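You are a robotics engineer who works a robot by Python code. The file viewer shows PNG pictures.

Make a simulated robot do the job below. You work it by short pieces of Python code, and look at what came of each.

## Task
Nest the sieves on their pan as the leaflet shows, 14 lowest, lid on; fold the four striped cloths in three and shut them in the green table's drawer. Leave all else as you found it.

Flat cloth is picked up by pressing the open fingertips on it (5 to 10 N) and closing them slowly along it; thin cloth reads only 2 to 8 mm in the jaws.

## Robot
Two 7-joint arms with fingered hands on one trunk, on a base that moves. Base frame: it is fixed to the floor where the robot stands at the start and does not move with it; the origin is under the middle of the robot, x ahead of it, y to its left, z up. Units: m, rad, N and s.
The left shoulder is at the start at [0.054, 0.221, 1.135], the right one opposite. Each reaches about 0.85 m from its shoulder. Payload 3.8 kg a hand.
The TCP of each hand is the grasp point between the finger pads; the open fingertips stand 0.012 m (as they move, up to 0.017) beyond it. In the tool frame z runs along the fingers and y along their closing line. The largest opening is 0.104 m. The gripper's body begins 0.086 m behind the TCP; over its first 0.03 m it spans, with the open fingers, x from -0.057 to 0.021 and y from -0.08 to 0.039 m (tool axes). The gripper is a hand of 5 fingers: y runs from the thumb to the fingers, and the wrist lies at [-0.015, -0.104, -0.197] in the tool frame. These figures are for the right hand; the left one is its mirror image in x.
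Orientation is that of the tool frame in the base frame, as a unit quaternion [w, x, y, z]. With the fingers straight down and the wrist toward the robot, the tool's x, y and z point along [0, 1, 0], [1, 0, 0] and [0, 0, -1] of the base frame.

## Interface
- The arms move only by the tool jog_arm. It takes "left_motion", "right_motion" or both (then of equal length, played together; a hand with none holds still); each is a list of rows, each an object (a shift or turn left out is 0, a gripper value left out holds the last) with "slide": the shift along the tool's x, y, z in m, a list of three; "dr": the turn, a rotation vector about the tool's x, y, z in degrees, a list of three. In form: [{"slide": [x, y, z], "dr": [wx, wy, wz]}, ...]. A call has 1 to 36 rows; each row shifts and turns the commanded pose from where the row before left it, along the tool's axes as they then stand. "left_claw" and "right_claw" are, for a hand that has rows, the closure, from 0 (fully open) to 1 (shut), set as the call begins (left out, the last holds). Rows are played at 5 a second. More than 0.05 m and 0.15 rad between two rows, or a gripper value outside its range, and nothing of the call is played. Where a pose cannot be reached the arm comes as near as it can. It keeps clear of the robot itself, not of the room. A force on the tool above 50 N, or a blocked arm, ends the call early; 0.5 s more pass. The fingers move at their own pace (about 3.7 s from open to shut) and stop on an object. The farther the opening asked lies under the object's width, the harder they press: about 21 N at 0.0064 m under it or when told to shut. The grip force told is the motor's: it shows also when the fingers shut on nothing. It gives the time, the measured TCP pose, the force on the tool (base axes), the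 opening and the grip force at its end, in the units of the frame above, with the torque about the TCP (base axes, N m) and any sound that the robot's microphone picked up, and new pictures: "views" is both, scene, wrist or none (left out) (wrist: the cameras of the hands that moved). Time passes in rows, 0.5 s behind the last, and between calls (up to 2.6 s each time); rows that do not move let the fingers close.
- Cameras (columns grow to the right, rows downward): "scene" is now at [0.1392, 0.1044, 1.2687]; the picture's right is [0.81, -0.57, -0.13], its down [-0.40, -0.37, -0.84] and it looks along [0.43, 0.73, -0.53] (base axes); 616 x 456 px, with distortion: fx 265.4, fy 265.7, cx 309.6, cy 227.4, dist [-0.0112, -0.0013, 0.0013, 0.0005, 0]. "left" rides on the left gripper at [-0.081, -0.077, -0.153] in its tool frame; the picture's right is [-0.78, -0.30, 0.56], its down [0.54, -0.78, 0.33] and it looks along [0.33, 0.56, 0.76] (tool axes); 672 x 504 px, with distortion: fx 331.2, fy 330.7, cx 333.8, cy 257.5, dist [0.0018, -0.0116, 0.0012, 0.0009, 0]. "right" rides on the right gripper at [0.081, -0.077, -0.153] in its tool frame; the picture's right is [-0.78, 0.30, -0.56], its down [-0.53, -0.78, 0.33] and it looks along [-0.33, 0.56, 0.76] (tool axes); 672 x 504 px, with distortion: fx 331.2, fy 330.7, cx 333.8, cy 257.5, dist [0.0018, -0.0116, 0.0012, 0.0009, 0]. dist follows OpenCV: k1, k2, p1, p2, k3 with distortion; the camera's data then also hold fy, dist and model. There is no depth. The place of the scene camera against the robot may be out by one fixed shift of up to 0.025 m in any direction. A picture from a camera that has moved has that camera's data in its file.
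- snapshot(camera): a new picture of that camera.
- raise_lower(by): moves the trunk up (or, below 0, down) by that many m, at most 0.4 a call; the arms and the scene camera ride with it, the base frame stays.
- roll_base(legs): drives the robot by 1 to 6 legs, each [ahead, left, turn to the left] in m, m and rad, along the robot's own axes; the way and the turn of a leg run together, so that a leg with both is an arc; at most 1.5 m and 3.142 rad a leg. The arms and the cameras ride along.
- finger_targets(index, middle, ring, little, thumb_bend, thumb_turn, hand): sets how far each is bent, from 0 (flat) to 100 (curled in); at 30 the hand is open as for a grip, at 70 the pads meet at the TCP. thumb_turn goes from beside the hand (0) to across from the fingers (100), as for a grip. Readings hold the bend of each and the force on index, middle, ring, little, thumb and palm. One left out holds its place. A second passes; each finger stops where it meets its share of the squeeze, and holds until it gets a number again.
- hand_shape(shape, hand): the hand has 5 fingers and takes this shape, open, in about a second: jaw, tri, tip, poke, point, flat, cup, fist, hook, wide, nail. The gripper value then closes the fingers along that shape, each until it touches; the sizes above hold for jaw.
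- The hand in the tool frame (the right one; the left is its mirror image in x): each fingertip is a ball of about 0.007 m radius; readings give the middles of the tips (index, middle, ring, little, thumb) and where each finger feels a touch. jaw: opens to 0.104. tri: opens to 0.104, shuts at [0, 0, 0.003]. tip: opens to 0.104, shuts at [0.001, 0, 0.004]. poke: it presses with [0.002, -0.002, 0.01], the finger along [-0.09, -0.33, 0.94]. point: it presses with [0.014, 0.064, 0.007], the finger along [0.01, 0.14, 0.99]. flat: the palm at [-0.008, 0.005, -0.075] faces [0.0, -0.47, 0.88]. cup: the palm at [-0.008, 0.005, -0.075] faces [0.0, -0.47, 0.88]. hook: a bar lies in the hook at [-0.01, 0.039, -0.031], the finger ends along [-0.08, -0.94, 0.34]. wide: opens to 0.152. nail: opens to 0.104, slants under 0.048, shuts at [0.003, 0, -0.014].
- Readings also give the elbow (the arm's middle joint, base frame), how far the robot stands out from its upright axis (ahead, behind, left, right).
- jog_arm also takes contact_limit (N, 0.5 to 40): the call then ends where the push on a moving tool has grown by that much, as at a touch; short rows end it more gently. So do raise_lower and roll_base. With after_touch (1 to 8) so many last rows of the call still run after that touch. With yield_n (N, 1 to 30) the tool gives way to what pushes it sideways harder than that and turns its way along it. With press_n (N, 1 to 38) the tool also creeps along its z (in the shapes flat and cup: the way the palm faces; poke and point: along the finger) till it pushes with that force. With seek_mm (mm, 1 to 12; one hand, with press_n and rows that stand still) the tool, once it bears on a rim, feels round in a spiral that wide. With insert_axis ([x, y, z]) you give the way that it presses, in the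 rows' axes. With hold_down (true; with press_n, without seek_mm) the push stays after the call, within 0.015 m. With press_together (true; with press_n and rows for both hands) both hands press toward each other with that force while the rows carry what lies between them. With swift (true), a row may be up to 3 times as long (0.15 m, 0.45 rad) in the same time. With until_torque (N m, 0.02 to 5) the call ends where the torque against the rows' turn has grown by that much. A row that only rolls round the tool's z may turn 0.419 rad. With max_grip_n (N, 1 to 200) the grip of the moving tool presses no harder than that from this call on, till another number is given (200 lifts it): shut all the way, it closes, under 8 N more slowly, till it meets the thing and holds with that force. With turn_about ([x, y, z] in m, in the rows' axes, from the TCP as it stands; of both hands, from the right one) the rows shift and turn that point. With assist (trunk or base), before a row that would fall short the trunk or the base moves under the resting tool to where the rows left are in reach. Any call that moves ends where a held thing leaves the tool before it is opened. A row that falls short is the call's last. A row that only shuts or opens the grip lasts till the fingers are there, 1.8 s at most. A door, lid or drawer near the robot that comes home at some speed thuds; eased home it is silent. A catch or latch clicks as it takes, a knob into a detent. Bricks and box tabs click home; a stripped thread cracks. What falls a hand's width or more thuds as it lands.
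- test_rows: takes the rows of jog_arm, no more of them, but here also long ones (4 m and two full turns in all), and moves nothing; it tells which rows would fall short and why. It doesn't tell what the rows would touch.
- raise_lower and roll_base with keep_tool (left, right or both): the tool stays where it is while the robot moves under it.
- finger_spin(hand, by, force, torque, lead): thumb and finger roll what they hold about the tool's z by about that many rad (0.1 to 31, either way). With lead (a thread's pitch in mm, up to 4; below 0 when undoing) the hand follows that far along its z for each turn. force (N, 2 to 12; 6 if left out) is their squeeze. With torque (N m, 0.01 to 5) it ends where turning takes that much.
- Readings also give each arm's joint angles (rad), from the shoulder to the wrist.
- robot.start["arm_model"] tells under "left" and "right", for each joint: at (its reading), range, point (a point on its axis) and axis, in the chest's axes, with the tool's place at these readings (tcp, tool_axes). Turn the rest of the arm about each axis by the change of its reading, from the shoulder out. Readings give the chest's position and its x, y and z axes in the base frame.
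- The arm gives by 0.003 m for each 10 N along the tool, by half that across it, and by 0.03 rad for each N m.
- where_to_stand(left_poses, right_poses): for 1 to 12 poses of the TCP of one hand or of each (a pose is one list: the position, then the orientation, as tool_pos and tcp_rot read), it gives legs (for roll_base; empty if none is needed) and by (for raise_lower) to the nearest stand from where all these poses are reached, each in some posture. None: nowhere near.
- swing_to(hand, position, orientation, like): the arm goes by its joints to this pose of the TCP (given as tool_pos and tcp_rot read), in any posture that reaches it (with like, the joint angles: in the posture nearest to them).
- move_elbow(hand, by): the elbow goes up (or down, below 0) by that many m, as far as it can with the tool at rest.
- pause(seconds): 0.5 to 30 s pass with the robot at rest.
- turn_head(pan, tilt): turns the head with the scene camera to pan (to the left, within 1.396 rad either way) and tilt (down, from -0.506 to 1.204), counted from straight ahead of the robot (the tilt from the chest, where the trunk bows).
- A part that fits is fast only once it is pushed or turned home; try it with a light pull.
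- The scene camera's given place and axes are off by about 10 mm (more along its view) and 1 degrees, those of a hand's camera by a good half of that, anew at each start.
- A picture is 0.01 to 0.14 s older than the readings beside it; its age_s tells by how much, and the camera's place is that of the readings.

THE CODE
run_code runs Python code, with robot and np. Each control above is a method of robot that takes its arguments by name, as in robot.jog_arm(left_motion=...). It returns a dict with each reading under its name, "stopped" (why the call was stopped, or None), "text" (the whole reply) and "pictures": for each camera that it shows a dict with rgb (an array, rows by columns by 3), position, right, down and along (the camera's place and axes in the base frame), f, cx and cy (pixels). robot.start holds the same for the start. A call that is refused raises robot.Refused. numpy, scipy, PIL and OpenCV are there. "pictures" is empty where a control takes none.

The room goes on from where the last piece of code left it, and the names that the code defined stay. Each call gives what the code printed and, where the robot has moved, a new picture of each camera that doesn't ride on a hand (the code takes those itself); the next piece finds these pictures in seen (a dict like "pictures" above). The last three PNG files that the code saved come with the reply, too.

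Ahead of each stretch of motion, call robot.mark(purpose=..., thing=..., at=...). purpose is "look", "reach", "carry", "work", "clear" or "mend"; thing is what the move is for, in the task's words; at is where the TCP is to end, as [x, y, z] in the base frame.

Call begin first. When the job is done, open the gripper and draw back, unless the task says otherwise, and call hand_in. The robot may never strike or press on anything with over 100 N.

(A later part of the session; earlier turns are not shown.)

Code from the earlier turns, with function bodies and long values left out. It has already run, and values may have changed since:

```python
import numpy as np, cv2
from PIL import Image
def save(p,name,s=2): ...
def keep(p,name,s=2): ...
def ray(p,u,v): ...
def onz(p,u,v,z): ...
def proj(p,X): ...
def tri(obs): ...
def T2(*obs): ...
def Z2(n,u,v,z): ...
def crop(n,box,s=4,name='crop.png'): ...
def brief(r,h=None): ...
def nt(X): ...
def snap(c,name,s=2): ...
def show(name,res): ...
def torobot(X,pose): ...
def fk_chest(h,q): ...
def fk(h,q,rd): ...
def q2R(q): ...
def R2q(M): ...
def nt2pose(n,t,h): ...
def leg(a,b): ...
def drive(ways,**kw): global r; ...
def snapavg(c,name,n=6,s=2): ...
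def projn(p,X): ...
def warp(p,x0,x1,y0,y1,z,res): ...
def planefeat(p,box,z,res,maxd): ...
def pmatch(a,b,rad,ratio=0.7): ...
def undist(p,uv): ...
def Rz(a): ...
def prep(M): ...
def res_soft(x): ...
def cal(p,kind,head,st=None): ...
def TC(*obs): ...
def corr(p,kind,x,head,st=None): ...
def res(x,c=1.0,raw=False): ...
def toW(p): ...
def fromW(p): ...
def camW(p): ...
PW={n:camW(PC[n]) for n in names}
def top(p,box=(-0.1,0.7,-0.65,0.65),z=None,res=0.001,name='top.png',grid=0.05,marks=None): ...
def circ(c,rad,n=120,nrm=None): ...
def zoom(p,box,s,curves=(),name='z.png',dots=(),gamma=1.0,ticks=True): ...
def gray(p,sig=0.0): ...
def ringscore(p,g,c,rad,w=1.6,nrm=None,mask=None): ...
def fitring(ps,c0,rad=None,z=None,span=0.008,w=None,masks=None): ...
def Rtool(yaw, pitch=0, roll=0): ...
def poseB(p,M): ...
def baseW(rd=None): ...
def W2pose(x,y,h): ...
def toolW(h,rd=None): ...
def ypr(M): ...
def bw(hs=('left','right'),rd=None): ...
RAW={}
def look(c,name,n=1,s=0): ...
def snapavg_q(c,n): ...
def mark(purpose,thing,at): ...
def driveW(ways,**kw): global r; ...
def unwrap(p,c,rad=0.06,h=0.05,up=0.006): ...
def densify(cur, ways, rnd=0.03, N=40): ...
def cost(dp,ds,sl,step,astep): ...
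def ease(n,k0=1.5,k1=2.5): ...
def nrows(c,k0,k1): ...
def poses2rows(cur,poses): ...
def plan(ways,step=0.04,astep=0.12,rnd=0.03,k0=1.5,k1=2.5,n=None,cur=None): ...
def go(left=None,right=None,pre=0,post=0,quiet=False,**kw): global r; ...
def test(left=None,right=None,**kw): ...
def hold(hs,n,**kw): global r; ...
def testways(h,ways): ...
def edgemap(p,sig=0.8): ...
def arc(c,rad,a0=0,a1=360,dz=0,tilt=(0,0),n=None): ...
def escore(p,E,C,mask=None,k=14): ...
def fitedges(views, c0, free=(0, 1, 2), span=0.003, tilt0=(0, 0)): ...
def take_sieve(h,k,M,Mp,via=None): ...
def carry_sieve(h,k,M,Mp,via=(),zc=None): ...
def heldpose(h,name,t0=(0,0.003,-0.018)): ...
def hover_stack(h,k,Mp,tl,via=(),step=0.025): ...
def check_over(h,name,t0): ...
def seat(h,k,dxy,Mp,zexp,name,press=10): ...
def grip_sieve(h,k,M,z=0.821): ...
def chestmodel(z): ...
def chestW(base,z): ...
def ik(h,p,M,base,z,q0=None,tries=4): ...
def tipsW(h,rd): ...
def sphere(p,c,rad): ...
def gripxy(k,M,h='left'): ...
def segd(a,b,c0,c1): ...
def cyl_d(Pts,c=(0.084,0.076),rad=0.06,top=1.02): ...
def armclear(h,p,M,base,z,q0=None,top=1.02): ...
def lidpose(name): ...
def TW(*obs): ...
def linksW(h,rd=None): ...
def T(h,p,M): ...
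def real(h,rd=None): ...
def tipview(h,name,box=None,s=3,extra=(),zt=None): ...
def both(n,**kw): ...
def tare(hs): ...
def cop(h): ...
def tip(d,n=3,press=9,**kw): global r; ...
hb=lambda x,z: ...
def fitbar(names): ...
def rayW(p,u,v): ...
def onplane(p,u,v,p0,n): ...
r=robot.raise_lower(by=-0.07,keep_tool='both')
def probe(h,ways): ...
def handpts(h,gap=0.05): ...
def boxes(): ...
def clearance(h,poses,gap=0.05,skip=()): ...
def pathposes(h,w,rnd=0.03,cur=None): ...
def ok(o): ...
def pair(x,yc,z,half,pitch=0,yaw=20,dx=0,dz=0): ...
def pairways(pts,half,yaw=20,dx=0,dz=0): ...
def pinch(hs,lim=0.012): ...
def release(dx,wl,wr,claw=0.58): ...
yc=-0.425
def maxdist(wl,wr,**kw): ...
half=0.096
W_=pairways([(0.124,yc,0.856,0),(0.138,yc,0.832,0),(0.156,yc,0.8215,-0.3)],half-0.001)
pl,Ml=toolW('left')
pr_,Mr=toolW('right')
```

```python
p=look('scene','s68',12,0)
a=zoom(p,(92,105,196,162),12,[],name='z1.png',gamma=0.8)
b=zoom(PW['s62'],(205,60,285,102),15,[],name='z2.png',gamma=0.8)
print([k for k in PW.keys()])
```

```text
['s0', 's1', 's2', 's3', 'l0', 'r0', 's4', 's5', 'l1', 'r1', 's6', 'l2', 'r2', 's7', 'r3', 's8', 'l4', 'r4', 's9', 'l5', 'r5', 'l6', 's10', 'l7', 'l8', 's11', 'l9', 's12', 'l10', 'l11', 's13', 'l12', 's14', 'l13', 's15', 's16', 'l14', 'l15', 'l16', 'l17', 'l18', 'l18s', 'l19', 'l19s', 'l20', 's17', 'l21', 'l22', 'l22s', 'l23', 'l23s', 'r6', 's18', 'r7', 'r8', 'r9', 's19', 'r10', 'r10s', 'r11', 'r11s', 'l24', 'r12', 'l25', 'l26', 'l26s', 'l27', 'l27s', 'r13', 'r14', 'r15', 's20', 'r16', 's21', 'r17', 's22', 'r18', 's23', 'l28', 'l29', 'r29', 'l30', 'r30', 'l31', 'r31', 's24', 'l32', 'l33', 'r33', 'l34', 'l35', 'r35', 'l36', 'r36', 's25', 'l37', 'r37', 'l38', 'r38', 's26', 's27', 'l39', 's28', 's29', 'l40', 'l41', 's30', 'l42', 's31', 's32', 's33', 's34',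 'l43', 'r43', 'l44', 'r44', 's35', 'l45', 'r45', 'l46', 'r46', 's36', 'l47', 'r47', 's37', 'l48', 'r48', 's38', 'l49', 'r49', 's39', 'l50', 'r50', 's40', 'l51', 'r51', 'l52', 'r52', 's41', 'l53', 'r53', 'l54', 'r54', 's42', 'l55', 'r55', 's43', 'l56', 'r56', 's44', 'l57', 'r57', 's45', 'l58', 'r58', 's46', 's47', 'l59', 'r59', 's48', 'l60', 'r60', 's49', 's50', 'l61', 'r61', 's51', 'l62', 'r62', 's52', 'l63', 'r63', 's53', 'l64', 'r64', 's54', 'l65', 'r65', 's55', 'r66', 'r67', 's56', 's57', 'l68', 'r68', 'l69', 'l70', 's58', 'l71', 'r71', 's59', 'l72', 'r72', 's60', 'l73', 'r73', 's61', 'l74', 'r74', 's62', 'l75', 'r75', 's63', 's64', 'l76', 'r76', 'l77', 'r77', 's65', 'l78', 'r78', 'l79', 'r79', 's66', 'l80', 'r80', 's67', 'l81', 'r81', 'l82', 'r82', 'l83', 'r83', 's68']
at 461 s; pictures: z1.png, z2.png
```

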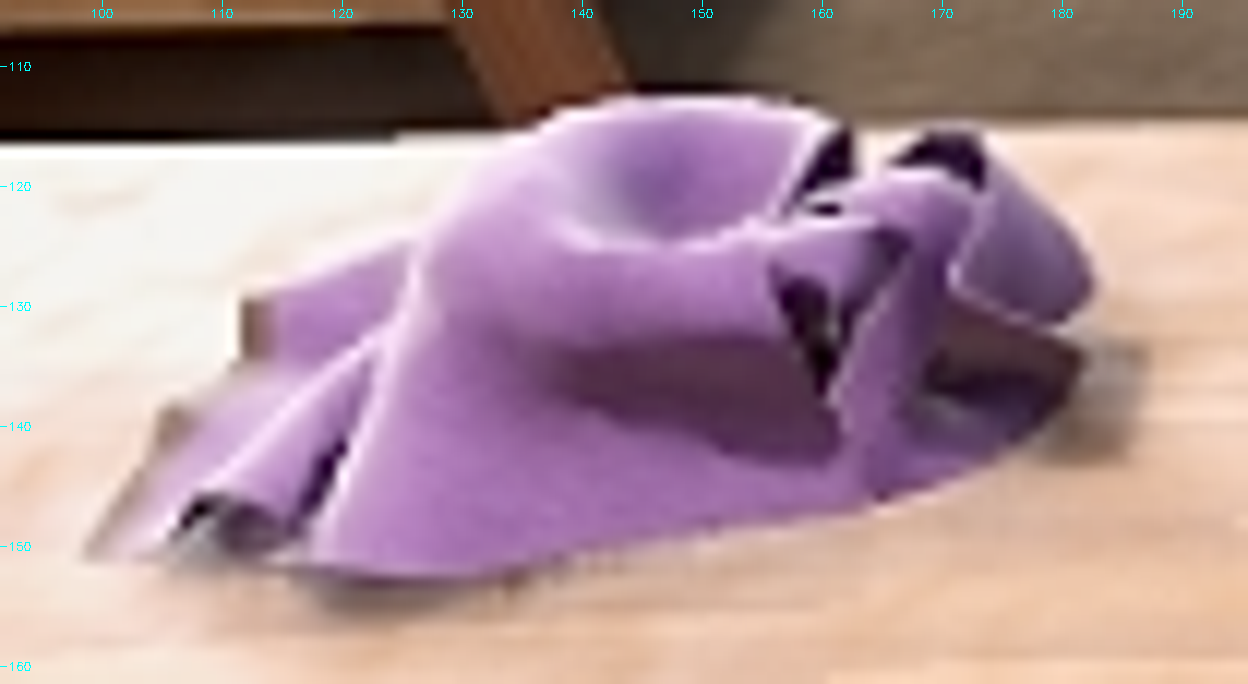

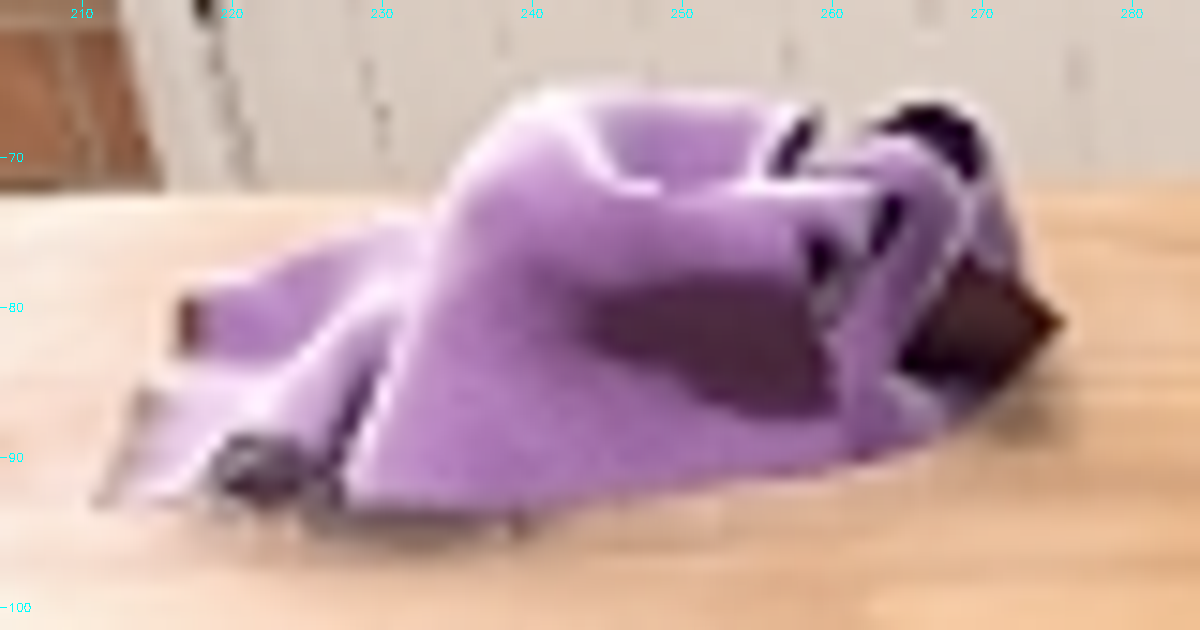

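```python
p=PW['s68']
for uv in [(99,150.5),(118,151.5),(132,152),(150,149),(164,146.5),(176,141)]: print(uv,np.round(onz(p,*uv,0.806),3))
print('B',TW(('s68',182,134),('s62',275.5,81)),'hump',TW(('s68',156,126.5),('s62',258,75)))
Md=Rtool(8,28)
wl=[T('left',[0.125,-0.33,0.875],Rtool(-20,0)),T('left',[0.30,-0.20,0.90],Rtool(0,20)),T('left',[0.46,-0.085,0.875],Md),T('left',[0.482,-0.08,0.822],Md)]
wr=[T('right',[0.125,-0.525,0.875],Rtool(20,0)),T('right',[0.14,-0.56,0.91],Rtool(20,0))]
w2=[T('left',[0.205,-0.165,0.818],Rtool(0,20))]
test(left=wl+w2,right=wr)
q=r['left_joint angles']
for pose in pathposes('left',wl+w2)[::6]:
    a=armclear('left',*pose,baseW(),1.079,q); q=a['q']; print(np.round(pose[0],2),a['err'],a['q'][3],a['elbow'],a['fore'],a['wrist'])
```

```text
(99, 150.5) [0.451 0.039 0.806]
(118, 151.5) [ 0.446 -0.012  0.806]
(132, 152) [ 0.443 -0.048  0.806]
(150, 149) [ 0.455 -0.089  0.806]
(164, 146.5) [ 0.465 -0.121  0.806]
(176, 141) [ 0.49  -0.143  0.806]
B (array([ 0.4852, -0.1685,  0.8278]), [0.0004, 0.0004]) hump (array([ 0.4816, -0.1147,  0.8493]), [0.0018, 0.0018])
22 rows: every row is in reach
left fingertips at the last pose, as now bent (base frame): [[0.663, 0.778, 0.816], [0.667, 0.762, 0.816], [0.673, 0.746, 0.82], [0.679, 0.733, 0.832], [0.717, 0.786, 0.798]]
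right fingertips at the last pose, as now bent (base frame): [[0.627, 1.156, 0.904], [0.617, 1.17, 0.904], [0.606, 1.183, 0.907], [0.596, 1.194, 0.92], [0.67, 1.194, 0.905]]
[ 0.12 -0.33  0.81] 0.0 2.45 [-0.166 -0.031  0.933] 0.163 0.253
[ 0.12 -0.33  0.84] 0.0 2.47 [-0.156 -0.031  0.936] 0.157 0.253
[ 0.14 -0.32  0.87] 0.0 2.44 [-0.146 -0.031  0.943] 0.148 0.244
[ 0.24 -0.25  0.89] 0.0 2.22 [-0.15  -0.029  0.945] 0.126 0.188
[ 0.31 -0.2   0.89] 0.0 2.01 [-0.135 -0.039  0.936] 0.103 0.157
[ 0.38 -0.15  0.88] 0.0 1.68 [-0.099 -0.061  0.927] 0.082 0.144
[ 0.46 -0.09  0.87] 0.0 1.26 [-0.052 -0.094  0.931] 0.073 0.149
[ 0.47 -0.09  0.84] 0.0 1.1 [-0.038 -0.107  0.932] 0.079 0.158
[ 0.48 -0.08  0.83] 0.0 1.07 [-0.036 -0.11   0.931] 0.08 0.158
[ 0.43 -0.1   0.82] 0.0 1.33 [-0.078 -0.086  0.913] 0.071 0.136
[ 0.21 -0.17  0.81] 0.0 2.27 [-0.214  0.01   1.091] 0.117 0.123
at 461 s; pictures: scene
```

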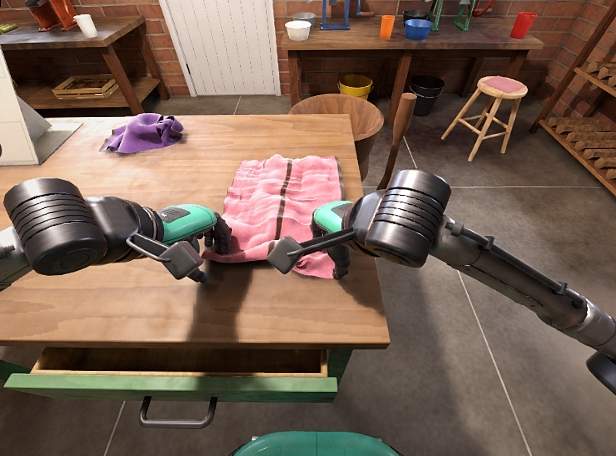

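```python
Md=Rtool(8,33)
mark('reach','the purple striped cloth',[0.468,-0.07,0.818])
wl=[T('left',[0.125,-0.33,0.875],Rtool(-20,0)),T('left',[0.30,-0.20,0.895],Rtool(0,22)),T('left',[0.425,-0.085,0.862],Md)]
if ok(test(left=wl,right=wr)):
    go(left=wl,right=wr,left_claw=1,k0=2.5)
    look('left','l84',4,0); zoom(PW['l84'],(200,100,560,420),3,[arc([0.468,-0.07,0.806],0.006,n=24)],name='z1.png',gamma=0.8)
    p=look('scene','s69',4,0)
    L=np.array(linksW('left')); t=np.linspace(0,1,30)[:,None]; print(L[3],cyl_d(L[3]+(L[5]-L[3])*t,top=1.02)-0.05)
    top(p,box=(0.05,0.65,-0.62,0.08),res=0.0007,name='top.png')
```

```text
13 rows: every row is in reach
left fingertips at the last pose, as now bent (base frame): [[0.473, 0.639, 0.867], [0.479, 0.623, 0.867], [0.488, 0.608, 0.87], [0.498, 0.597, 0.881], [0.519, 0.652, 0.836]]
right fingertips at the last pose, as now bent (base frame): [[0.627, 1.156, 0.904], [0.617, 1.17, 0.904], [0.606, 1.183, 0.907], [0.596, 1.194, 0.92], [0.67, 1.194, 0.905]]
t 463.9 stopped None base [-0.304  -0.5032  0.0002] chest [-0.2688 -0.5052  1.0785] pitch 0.236
  left [ 0.4294 -0.088   0.8541] ypr [ 7.8 32.6  0.1] F [ 0.3 -0.8  0.5] T [0.07 0.11 0.14] gap 0.0 grip 2.1 [0.0, 0.1, 0.0, 0.0, 0.0, 0.0] q [0.822, 0.799, -0.344, 1.414, 0.454, -0.634, 0.438]
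  right [ 0.1452 -0.5642  0.9079] ypr [20.1 -0.3  0.1] F [-0.3 -0.3  0.4] T [ 0.04 -0.02  0.01] gap 0.0415 grip 0.1 [0.0, 0.0, 0.1, 0.0, 0.1, 0.0] q [1.044, 0.55, -0.707, 2.307, 0.724, -1.831, 0.752]
  >> left joints allow a turn about the tool's z of: [0.349, -2.269]
  >> right joints allow a turn about the tool's z of: [2.618, -3.84]
[-0.0896 -0.0823  0.9093] 0.05773277076907994
at 464 s; pictures: scene, z1.png, top.png
```

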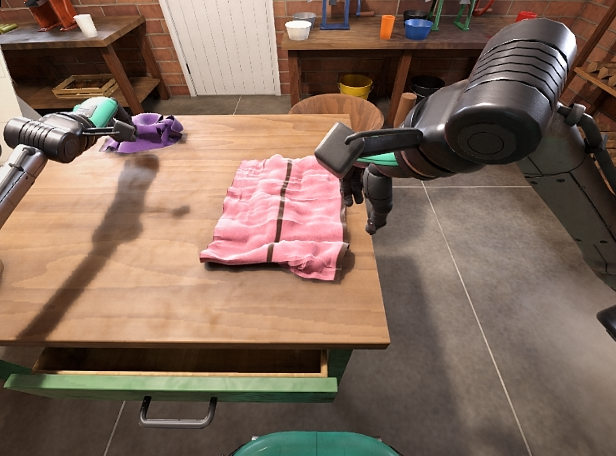

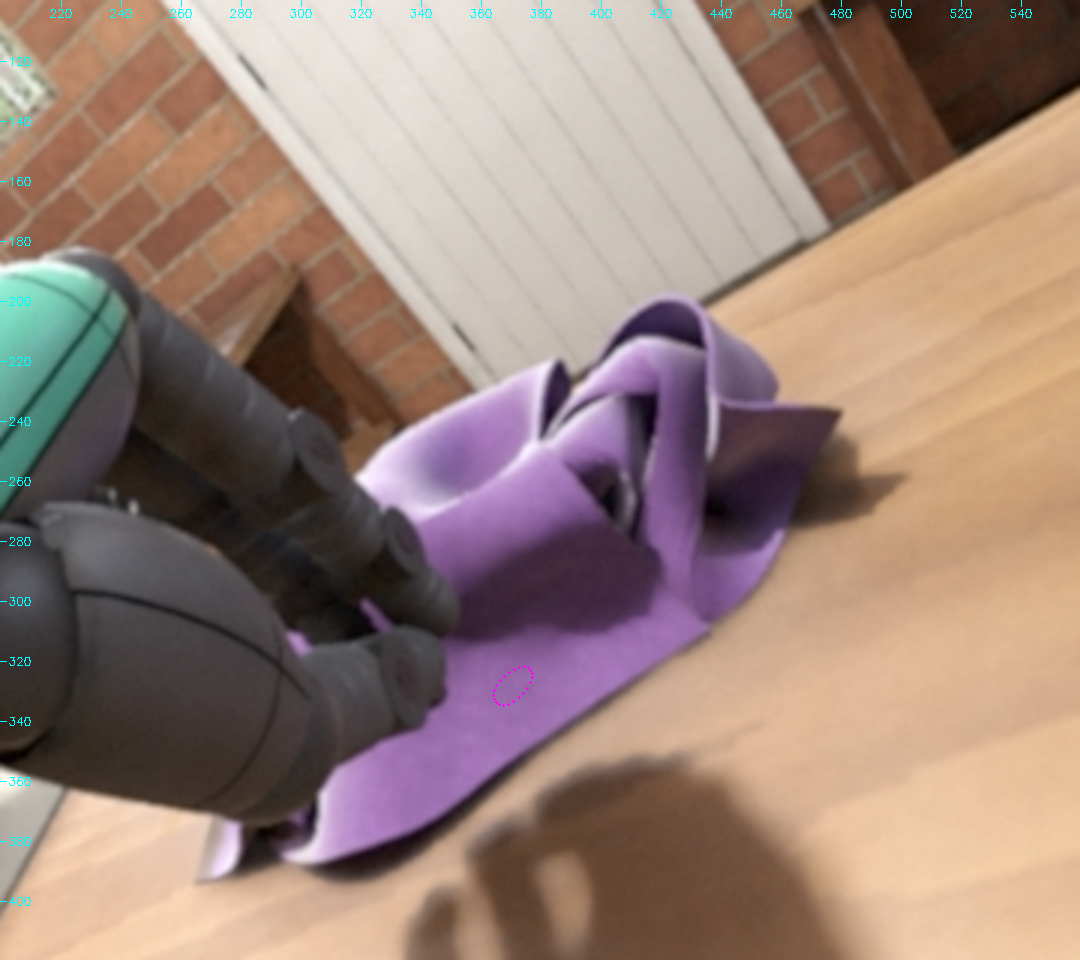

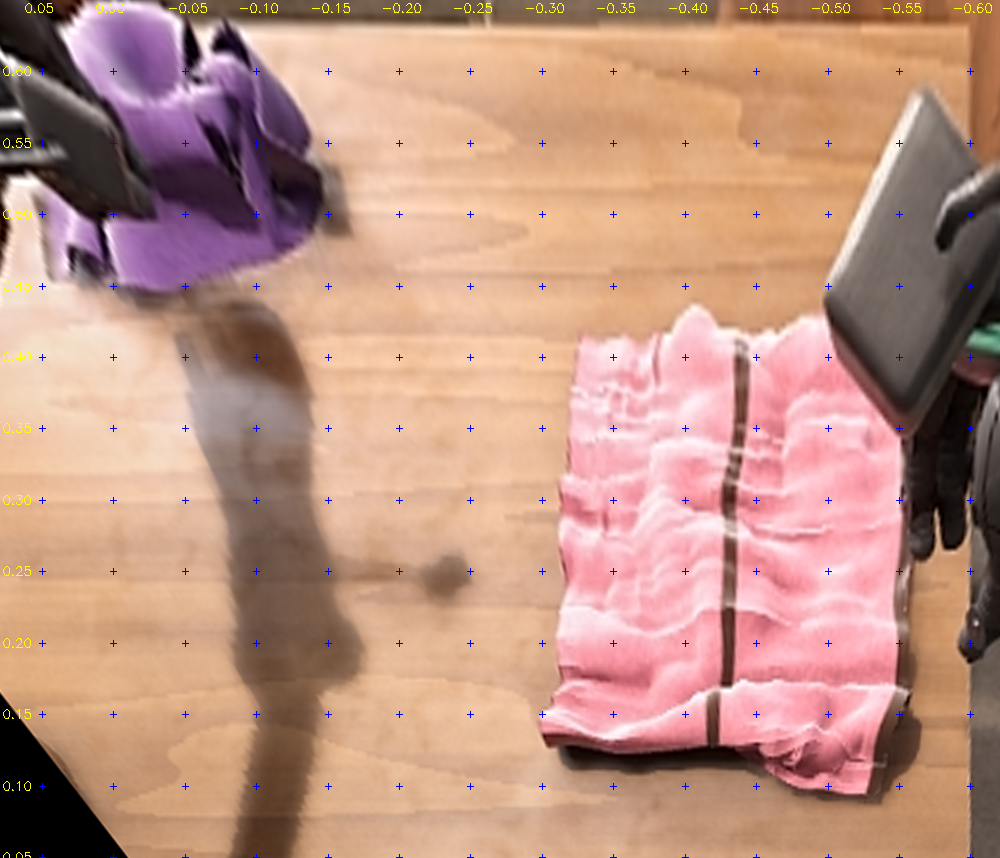

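```python
Md=Rtool(8,30)
go(left=[T('left',[0.462,-0.074,0.84],Md),T('left',[0.470,-0.071,0.812],Md)],step=0.015,rnd=0.01,k0=1,k1=1,contact_limit=4)
p0,M0=toolW('left'); print(real('left'))
mark('carry','the purple striped cloth',[0.215,-0.165,0.818])
ax=(M0.T@np.array([0,0,-1.])).tolist()
w2=[(np.array([0.215,-0.168,p0[2]]),M0)]
if ok(test(left=w2,step=0.02)):
    go(left=w2,step=0.02,k0=3,k1=3,pre=1,press_n=6,insert_axis=ax)
    look('left','l85',3,0); zoom(PW['l85'],(200,100,560,420),3,[],name='z1.png',gamma=0.8)
    p=look('scene','s70',4,2)
    L=np.array(linksW('left')); t=np.linspace(0,1,30)[:,None]; print(L[3],cyl_d(L[3]+(L[5]-L[3])*t,top=1.02)-0.05)
```

```text
t 467.1 stopped None base [-0.304  -0.5032  0.0002] chest [-0.2692 -0.5055  1.0786] pitch 0.235
  left [ 0.4733 -0.0743  0.8096] ypr [ 8.1 30.5  0. ] F [ 0.7 -0.4  2.9] T [0.07 0.14 0.09] gap 0.0 grip 21.4 [0.0, 0.0, 0.1, 0.0, 0.0, 0.0] q [1.011, 0.67, -0.454, 1.037, 0.55, -0.496, 0.258]
  >> left joints allow a turn about the tool's z of: [0.175, -1.571]
[ 0.4699 -0.0718  0.8148]
16 rows: every row is in reach
left fingertips at the last pose, as now bent (base frame): [[0.677, 0.78, 0.807], [0.687, 0.765, 0.806], [0.695, 0.751, 0.809], [0.705, 0.74, 0.82], [0.685, 0.775, 0.807]]
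t 471.3 stopped None base [-0.304  -0.5032  0.0002] chest [-0.2692 -0.5055  1.0785] pitch 0.236
  left [ 0.2152 -0.1677  0.8081] ypr [ 8.  30.8 -0. ] F [ 2.1 -0.4  6.3] T [0.14 0.08 0.1 ] gap 0.0 grip 20.9 [0.0, 0.1, 0.0, 0.0, 0.0, 0.0] q [-0.168, 0.77, 0.178, 2.292, 0.105, -0.806, 0.742]
  >> left joints allow a turn about the tool's z of: [0.698, -2.618]
[-0.2839 -0.0774  0.8687] 0.15135910566060107
at 471 s; pictures: scene, z1.png, s70.png
```

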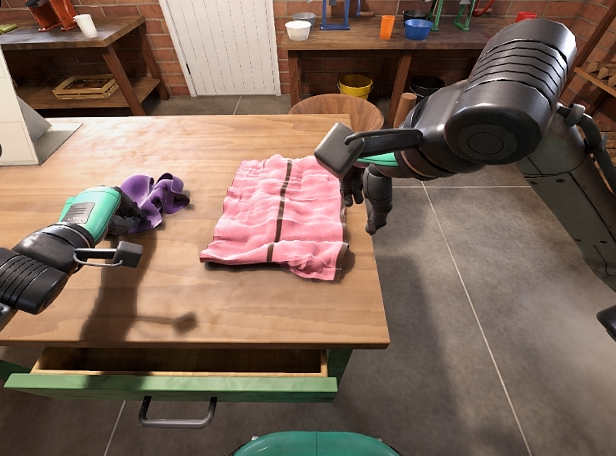

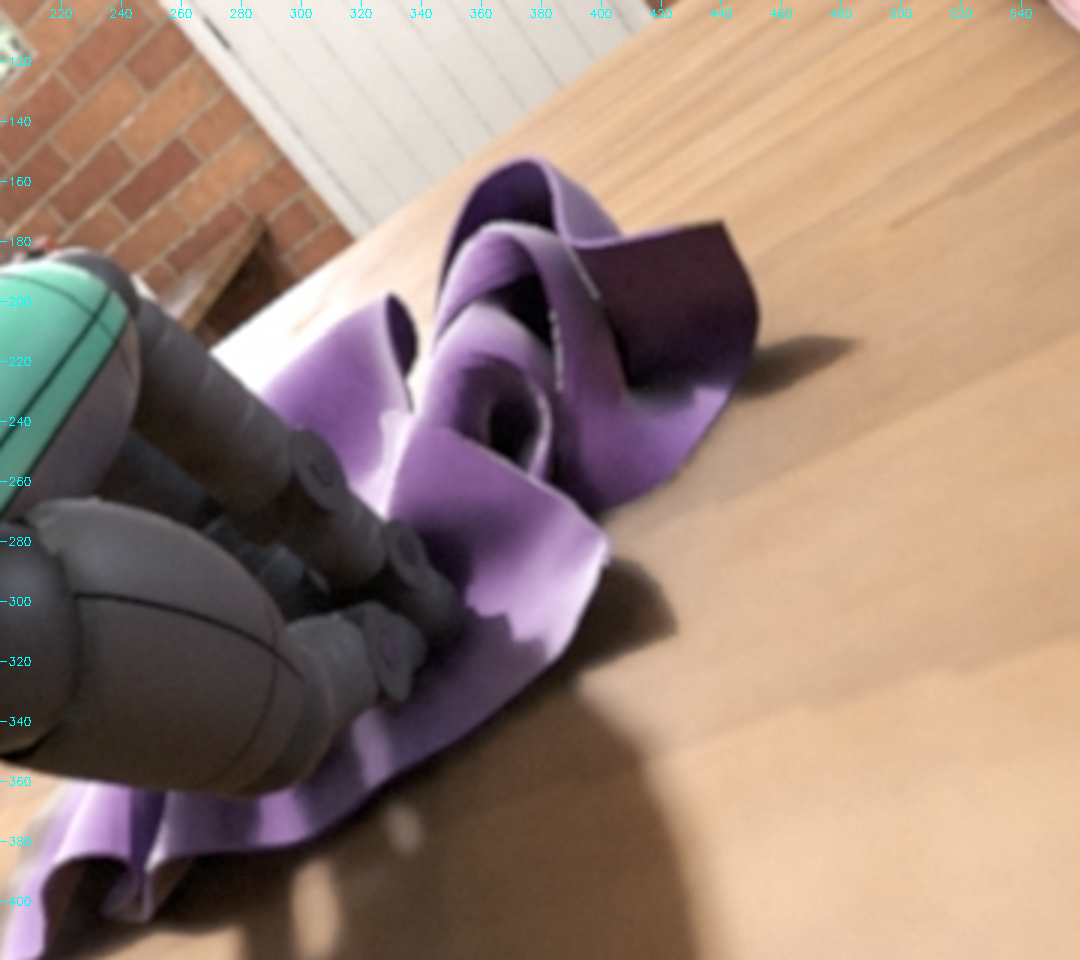

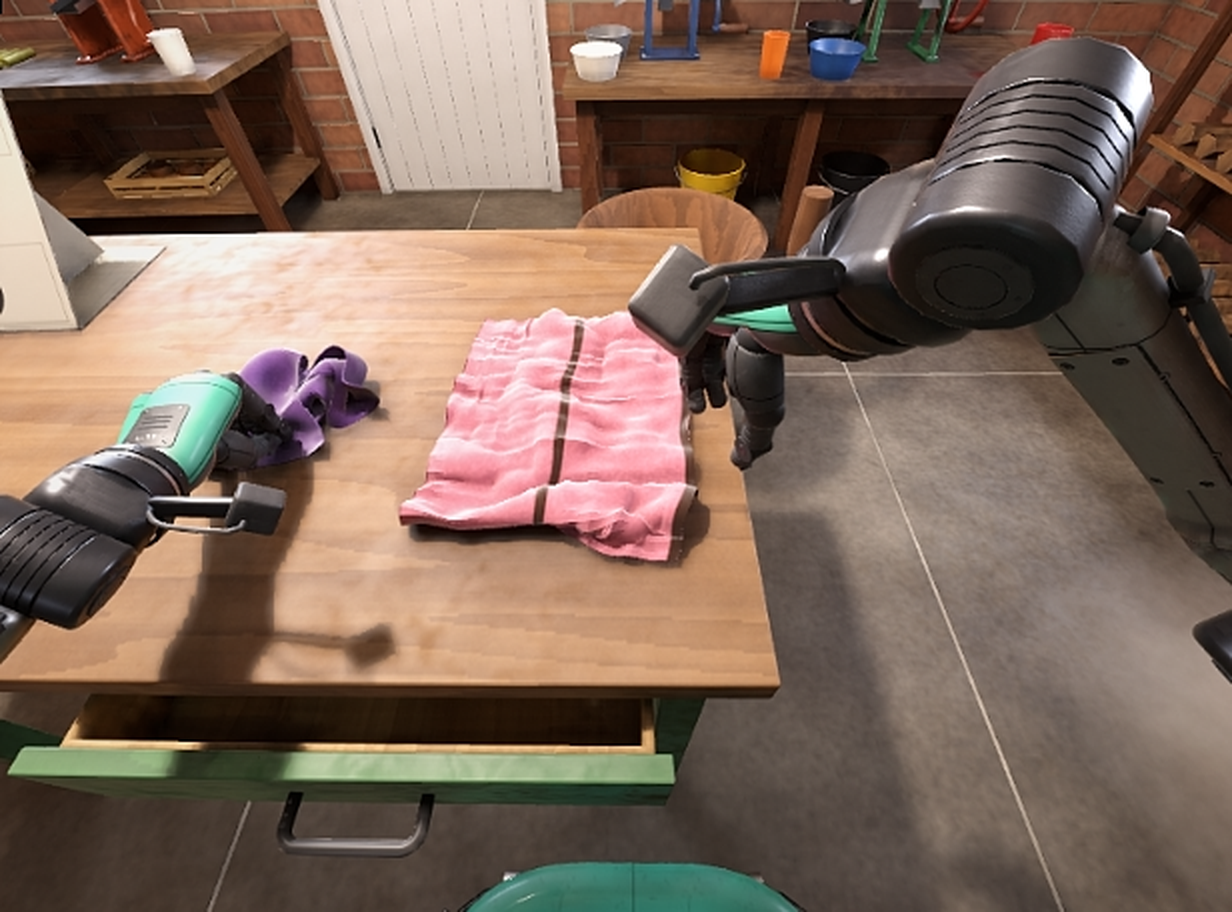

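```python
mark('reach',"the green table's drawer",[-0.074,-0.31,0.712])
p0,M0=toolW('left')
wl=[(p0+[-0.005,0,0.05],M0),(np.array([0.19,-0.33,0.905]),Rtool(-15,35))]
if ok(test(left=wl)):
    go(left=wl,left_claw=0.65,k0=2)
    driveW([(-0.52,-0.455,0)]); bw(['left','right'])
    p=look('scene','s71',4,2); q=look('left','l86',2,0)
    print('front top',onz(p,300,0,0.766) if 0 else '')
    Mh=Rtool(-17,72)
    wl=[(np.array([-0.12,-0.295,0.84]),Rtool(-17,55)),(np.array([-0.135,-0.295,0.735]),Mh),(np.array([-0.074,-0.31,0.712]),Mh),(np.array([-0.235,-0.31,0.712]),Mh)]
    test(left=wl,rnd=0.015)
```

```text
7 rows: left hand would fall short: row 6 (row 6: joint 4 at its end (1 is at the shoulder); short by 0.029 m and 0.07 rad; the last pose is in reach with the trunk moved by 0.05 m; with assist the robot looks for a place from which the rows are in reach)
left fingertips at the last pose, as now bent (base frame): [[0.66, 0.946, 0.901], [0.663, 0.928, 0.9], [0.665, 0.912, 0.902], [0.67, 0.898, 0.913], [0.664, 0.938, 0.902]]
at 471 s; pictures: scene
```

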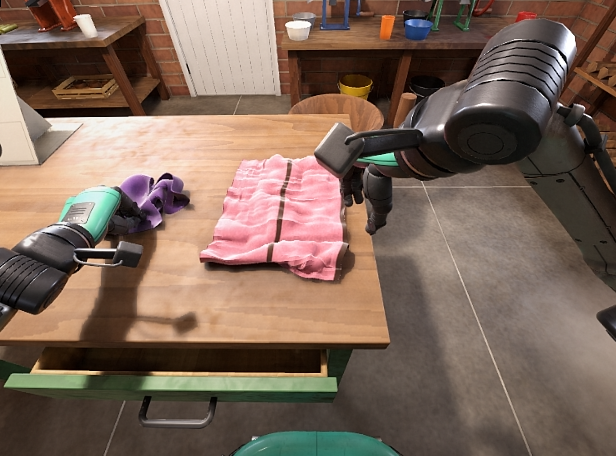

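```python
wl=[(p0+[0,0,0.045],M0),(np.array([0.225,-0.33,0.885]),Rtool(-12,42))]
if ok(test(left=wl)):
    go(left=wl,left_claw=0.65,k0=2)
    driveW([(-0.52,-0.455,0)]); bw(['left','right'])
    p=look('scene','s71',4,2); q=look('left','l86',2,0)
    Mh=Rtool(-17,72)
    wl=[(np.array([-0.06,-0.29,0.865]),Rtool(-15,62)),(np.array([-0.135,-0.292,0.82]),Mh),(np.array([-0.135,-0.295,0.728]),Mh),(np.array([-0.074,-0.31,0.712]),Mh),(np.array([-0.235,-0.31,0.712]),Mh)]
    test(left=wl,rnd=0.025); print(clearance('left',pathposes('left',wl[:3],0.025),gap=0.036))
```

```text
7 rows: every row is in reach
left fingertips at the last pose, as now bent (base frame): [[0.625, 0.936, 0.881], [0.629, 0.918, 0.88], [0.632, 0.902, 0.882], [0.64, 0.889, 0.892], [0.63, 0.928, 0.881]]
t 473.3 stopped None base [-0.304  -0.5032  0.0002] chest [-0.2688 -0.5052  1.0782] pitch 0.236
  left [ 0.2263 -0.3298  0.8821] ypr [-11.7  41.7  -0.5] F [ 0.4 -0.7  0.3] T [0.07 0.09 0.1 ] gap 0.0357 grip 0.0 [0.0, 0.0, 0.1, 0.0, 0.1, 0.0] q [0.117, 0.757, -0.164, 2.417, 0.058, -0.768, 0.682]
  >> left joints allow a turn about the tool's z of: [0.698, -1.396]
t 475.6 stopped None base [-0.5184 -0.4587 -0.0038] chest [-0.4824 -0.4574  1.0781] pitch 0.237
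  left [ 0.0126 -0.2839  0.882 ] ypr [-11.8  41.6  -0.3] F [ 0.2 -0.8  0.3] T [0.07 0.07 0.13] gap 0.0357 grip 0.1 [0.0, 0.1, 0.0, 0.0, 0.1, 0.0] q [0.115, 0.757, -0.162, 2.419, 0.058, -0.768, 0.682]
  right [-0.0688 -0.5177  0.9079] ypr [19.9 -0.3  0.1] F [-0.1 -0.4  0.4] T [0.03 0.   0.02] gap 0.0415 grip 0.0 [0.0, 0.0, 0.1, 0.1, 0.0, 0.0] q [1.044, 0.55, -0.707, 2.307, 0.724, -1.833, 0.754]
14 rows: every row is in reach
left fingertips at the last pose, as now bent (base frame): [[1.069, 1.04, 0.734], [1.069, 1.023, 0.734], [1.072, 1.006, 0.737], [1.082, 0.991, 0.741], [1.085, 1.034, 0.686]]
{'top': (0.051, 4, 3), 'front': (0.067, 63, 1), 'lw': (0.171, 66, 6), 'rw': (0.209, 66, 0), 'stack': np.float64(0.248)}
at 476 s; pictures: scene, s71.png
```

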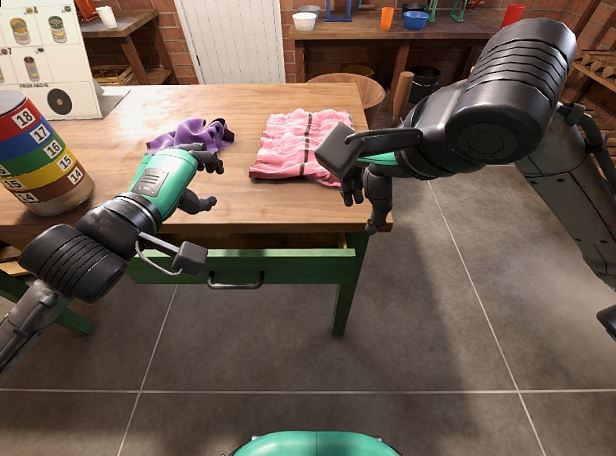

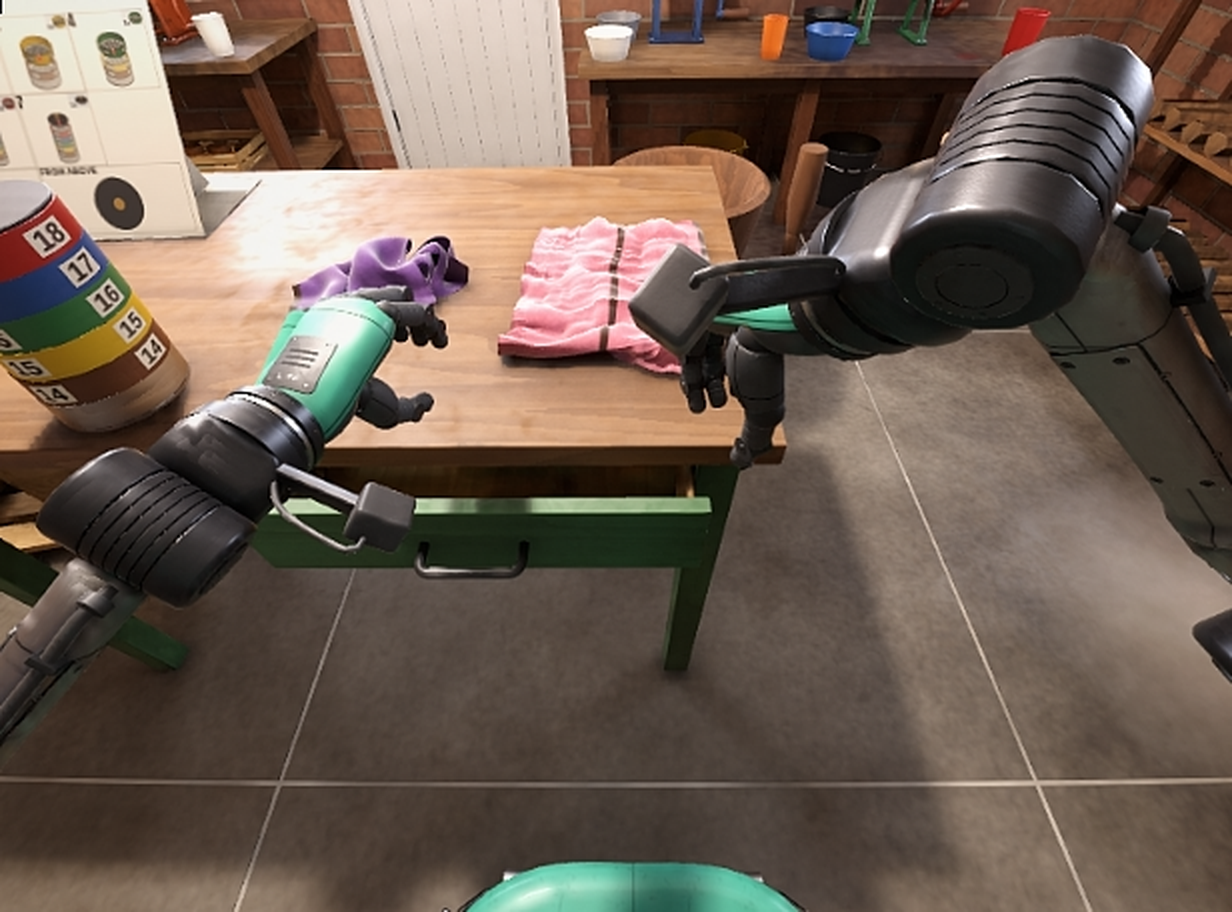

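```python
p=PW['s71']; fo=onz(p,300,257,0.766); print('front outer',fo,'bar',onz(p,236,287,0.71),'ref s62 bar',onz(PW['s62'],319,380.5,0.71))
xb=onz(p,236,287,0.71)[0]-onz(PW['s62'],319,380.5,0.71)[0]-0.344; print('bar x',xb,'via panel',fo[0]-0.033)
xb=(xb+fo[0]-0.033)/2; DOPEN=0.007-xb
wl=[(np.array([-0.06,-0.29,0.865]),Rtool(-15,62)),(np.array([xb-0.055,-0.292,0.82]),Mh),(np.array([xb-0.055,-0.295,0.728]),Mh),(np.array([xb+0.005,-0.31,0.7115]),Mh)]
if ok(test(left=wl,rnd=0.025,step=0.03)):
    go(left=wl,rnd=0.025,step=0.03,k1=3.5)
    q=look('left','l87',2,0); zoom(q,(230,200,460,400),4,[np.array([[xb,y,0.7155] for y in np.linspace(-0.345,-0.255,10)])],name='z1.png',gamma=0.6)
```

```text
front outer [-0.053  -0.4241  0.766 ] bar [-0.0853 -0.2976  0.71  ] ref s62 bar [-0.346  -0.2973  0.71  ]
bar x -0.08325930757017513 via panel -0.08596492922201057
13 rows: every row is in reach
left fingertips at the last pose, as now bent (base frame): [[0.919, 0.999, 0.734], [0.919, 0.982, 0.734], [0.922, 0.965, 0.736], [0.932, 0.949, 0.741], [0.936, 0.992, 0.686]]
t 478.7 stopped None base [-0.5183 -0.4588 -0.0038] chest [-0.4828 -0.4574  1.0779] pitch 0.237
  left [-0.0797 -0.3099  0.712 ] ypr [-17.5  72.2   0.2] F [ 0.2 -1.   0.3] T [-0.    0.07  0.14] gap 0.0357 grip 0.0 [0.1, 0.0, 0.0, 0.0, 0.0, 0.0] q [-0.356, 0.216, -0.127, 1.831, -0.047, 0.7, 0.159]
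  >> left joints allow a turn about the tool's z of: [1.92, -0.349]
at 479 s; pictures: scene, z1.png
```

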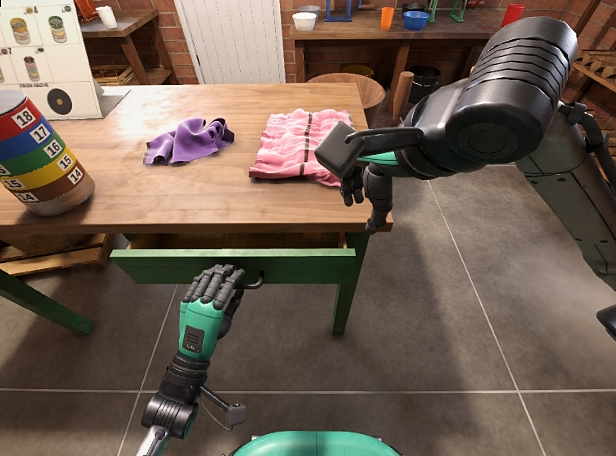

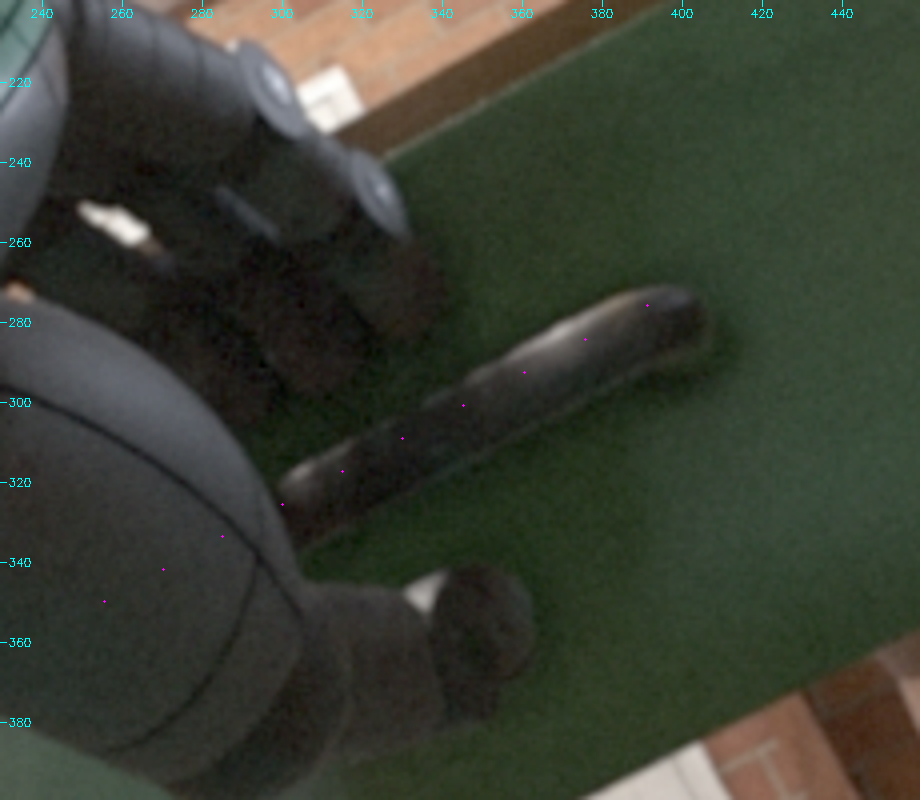

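```python
hold('left',2,left_claw=1)
p0,M0=toolW('left'); print(r['left_fingertips'])
mark('work',"the green table's drawer",[-0.238,-0.31,0.711])
w=[(np.array([-0.238,p0[1],p0[2]]),Rtool(-20,73))]
if ok(test(left=w,step=0.02)):
    go(left=w,step=0.02,k0=3,k1=3,yield_n=8)
    p=look('scene','s72',4,2)
    top(p,box=(0.05,0.5,-0.62,0.02),res=0.0006,name='top.png',grid=0.05)
```

```text
t 481.2 stopped None base [-0.5183 -0.4588 -0.0038] chest [-0.4818 -0.4575  1.0779] pitch 0.238
  left [-0.0776 -0.31    0.7089] ypr [-16.9  71.9  -0.4] F [ 5.2 -0.5  0.4] T [-0.05  0.05  0.11] gap 0.001 grip 20.5 [12.7, 1.1, 0.0, 0.6, 16.8, 0.1] q [-0.349, 0.215, -0.127, 1.822, -0.047, 0.698, 0.159]
  >> left_mean force: [-2.11, 0.24, 0.28]
  >> left_touch: [[-0.0059, 0.004, -0.0025], [0.0084, -0.0019, -0.0037], -, [0.0443, -0.001, -0.0186], [-0.001, -0.0059, -0.0055]]
  >> right_mean force: [0.0, 0.09, 0.5]
  >> left joints allow a turn about the tool's z of: [1.92, -0.349]
[[-0.005, 0.0048, 0.0036], [0.0111, 0.0008, 0.0016], [0.028, 0.0004, 0.0012], [0.0438, 0.0016, -0.0119], [0.0002, -0.0078, 0.0003]]
10 rows: every row is in reach
left fingertips at the last pose, as now bent (base frame): [[1.08, 1.041, 0.715], [1.083, 1.025, 0.712], [1.082, 1.008, 0.711], [1.092, 0.992, 0.716], [1.086, 1.035, 0.703]]
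t 483.9 stopped None base [-0.5183 -0.4588 -0.0038] chest [-0.4809 -0.4571  1.0778] pitch 0.239
  left [-0.2338 -0.3105  0.7084] ypr [-19.7  73.    0. ] F [14.7 -1.  -0.9] T [-0.02  0.05  0.07] gap 0.0 grip 20.9 [13.2, 2.4, 0.0, 0.8, 18.3, 0.0] q [-0.78, 0.246, -0.108, 1.932, -0.061, 1.026, 0.091]
  >> left_touch: [[-0.0031, 0.0051, -0.0036], [0.0092, 0.0014, -0.0023], -, [0.0424, -0.0009, -0.0163], [0.001, -0.0046, -0.0041]]
  >> left joints allow a turn about the tool's z of: [2.094, -0.175]
at 484 s; pictures: scene, s72.png, top.png
```

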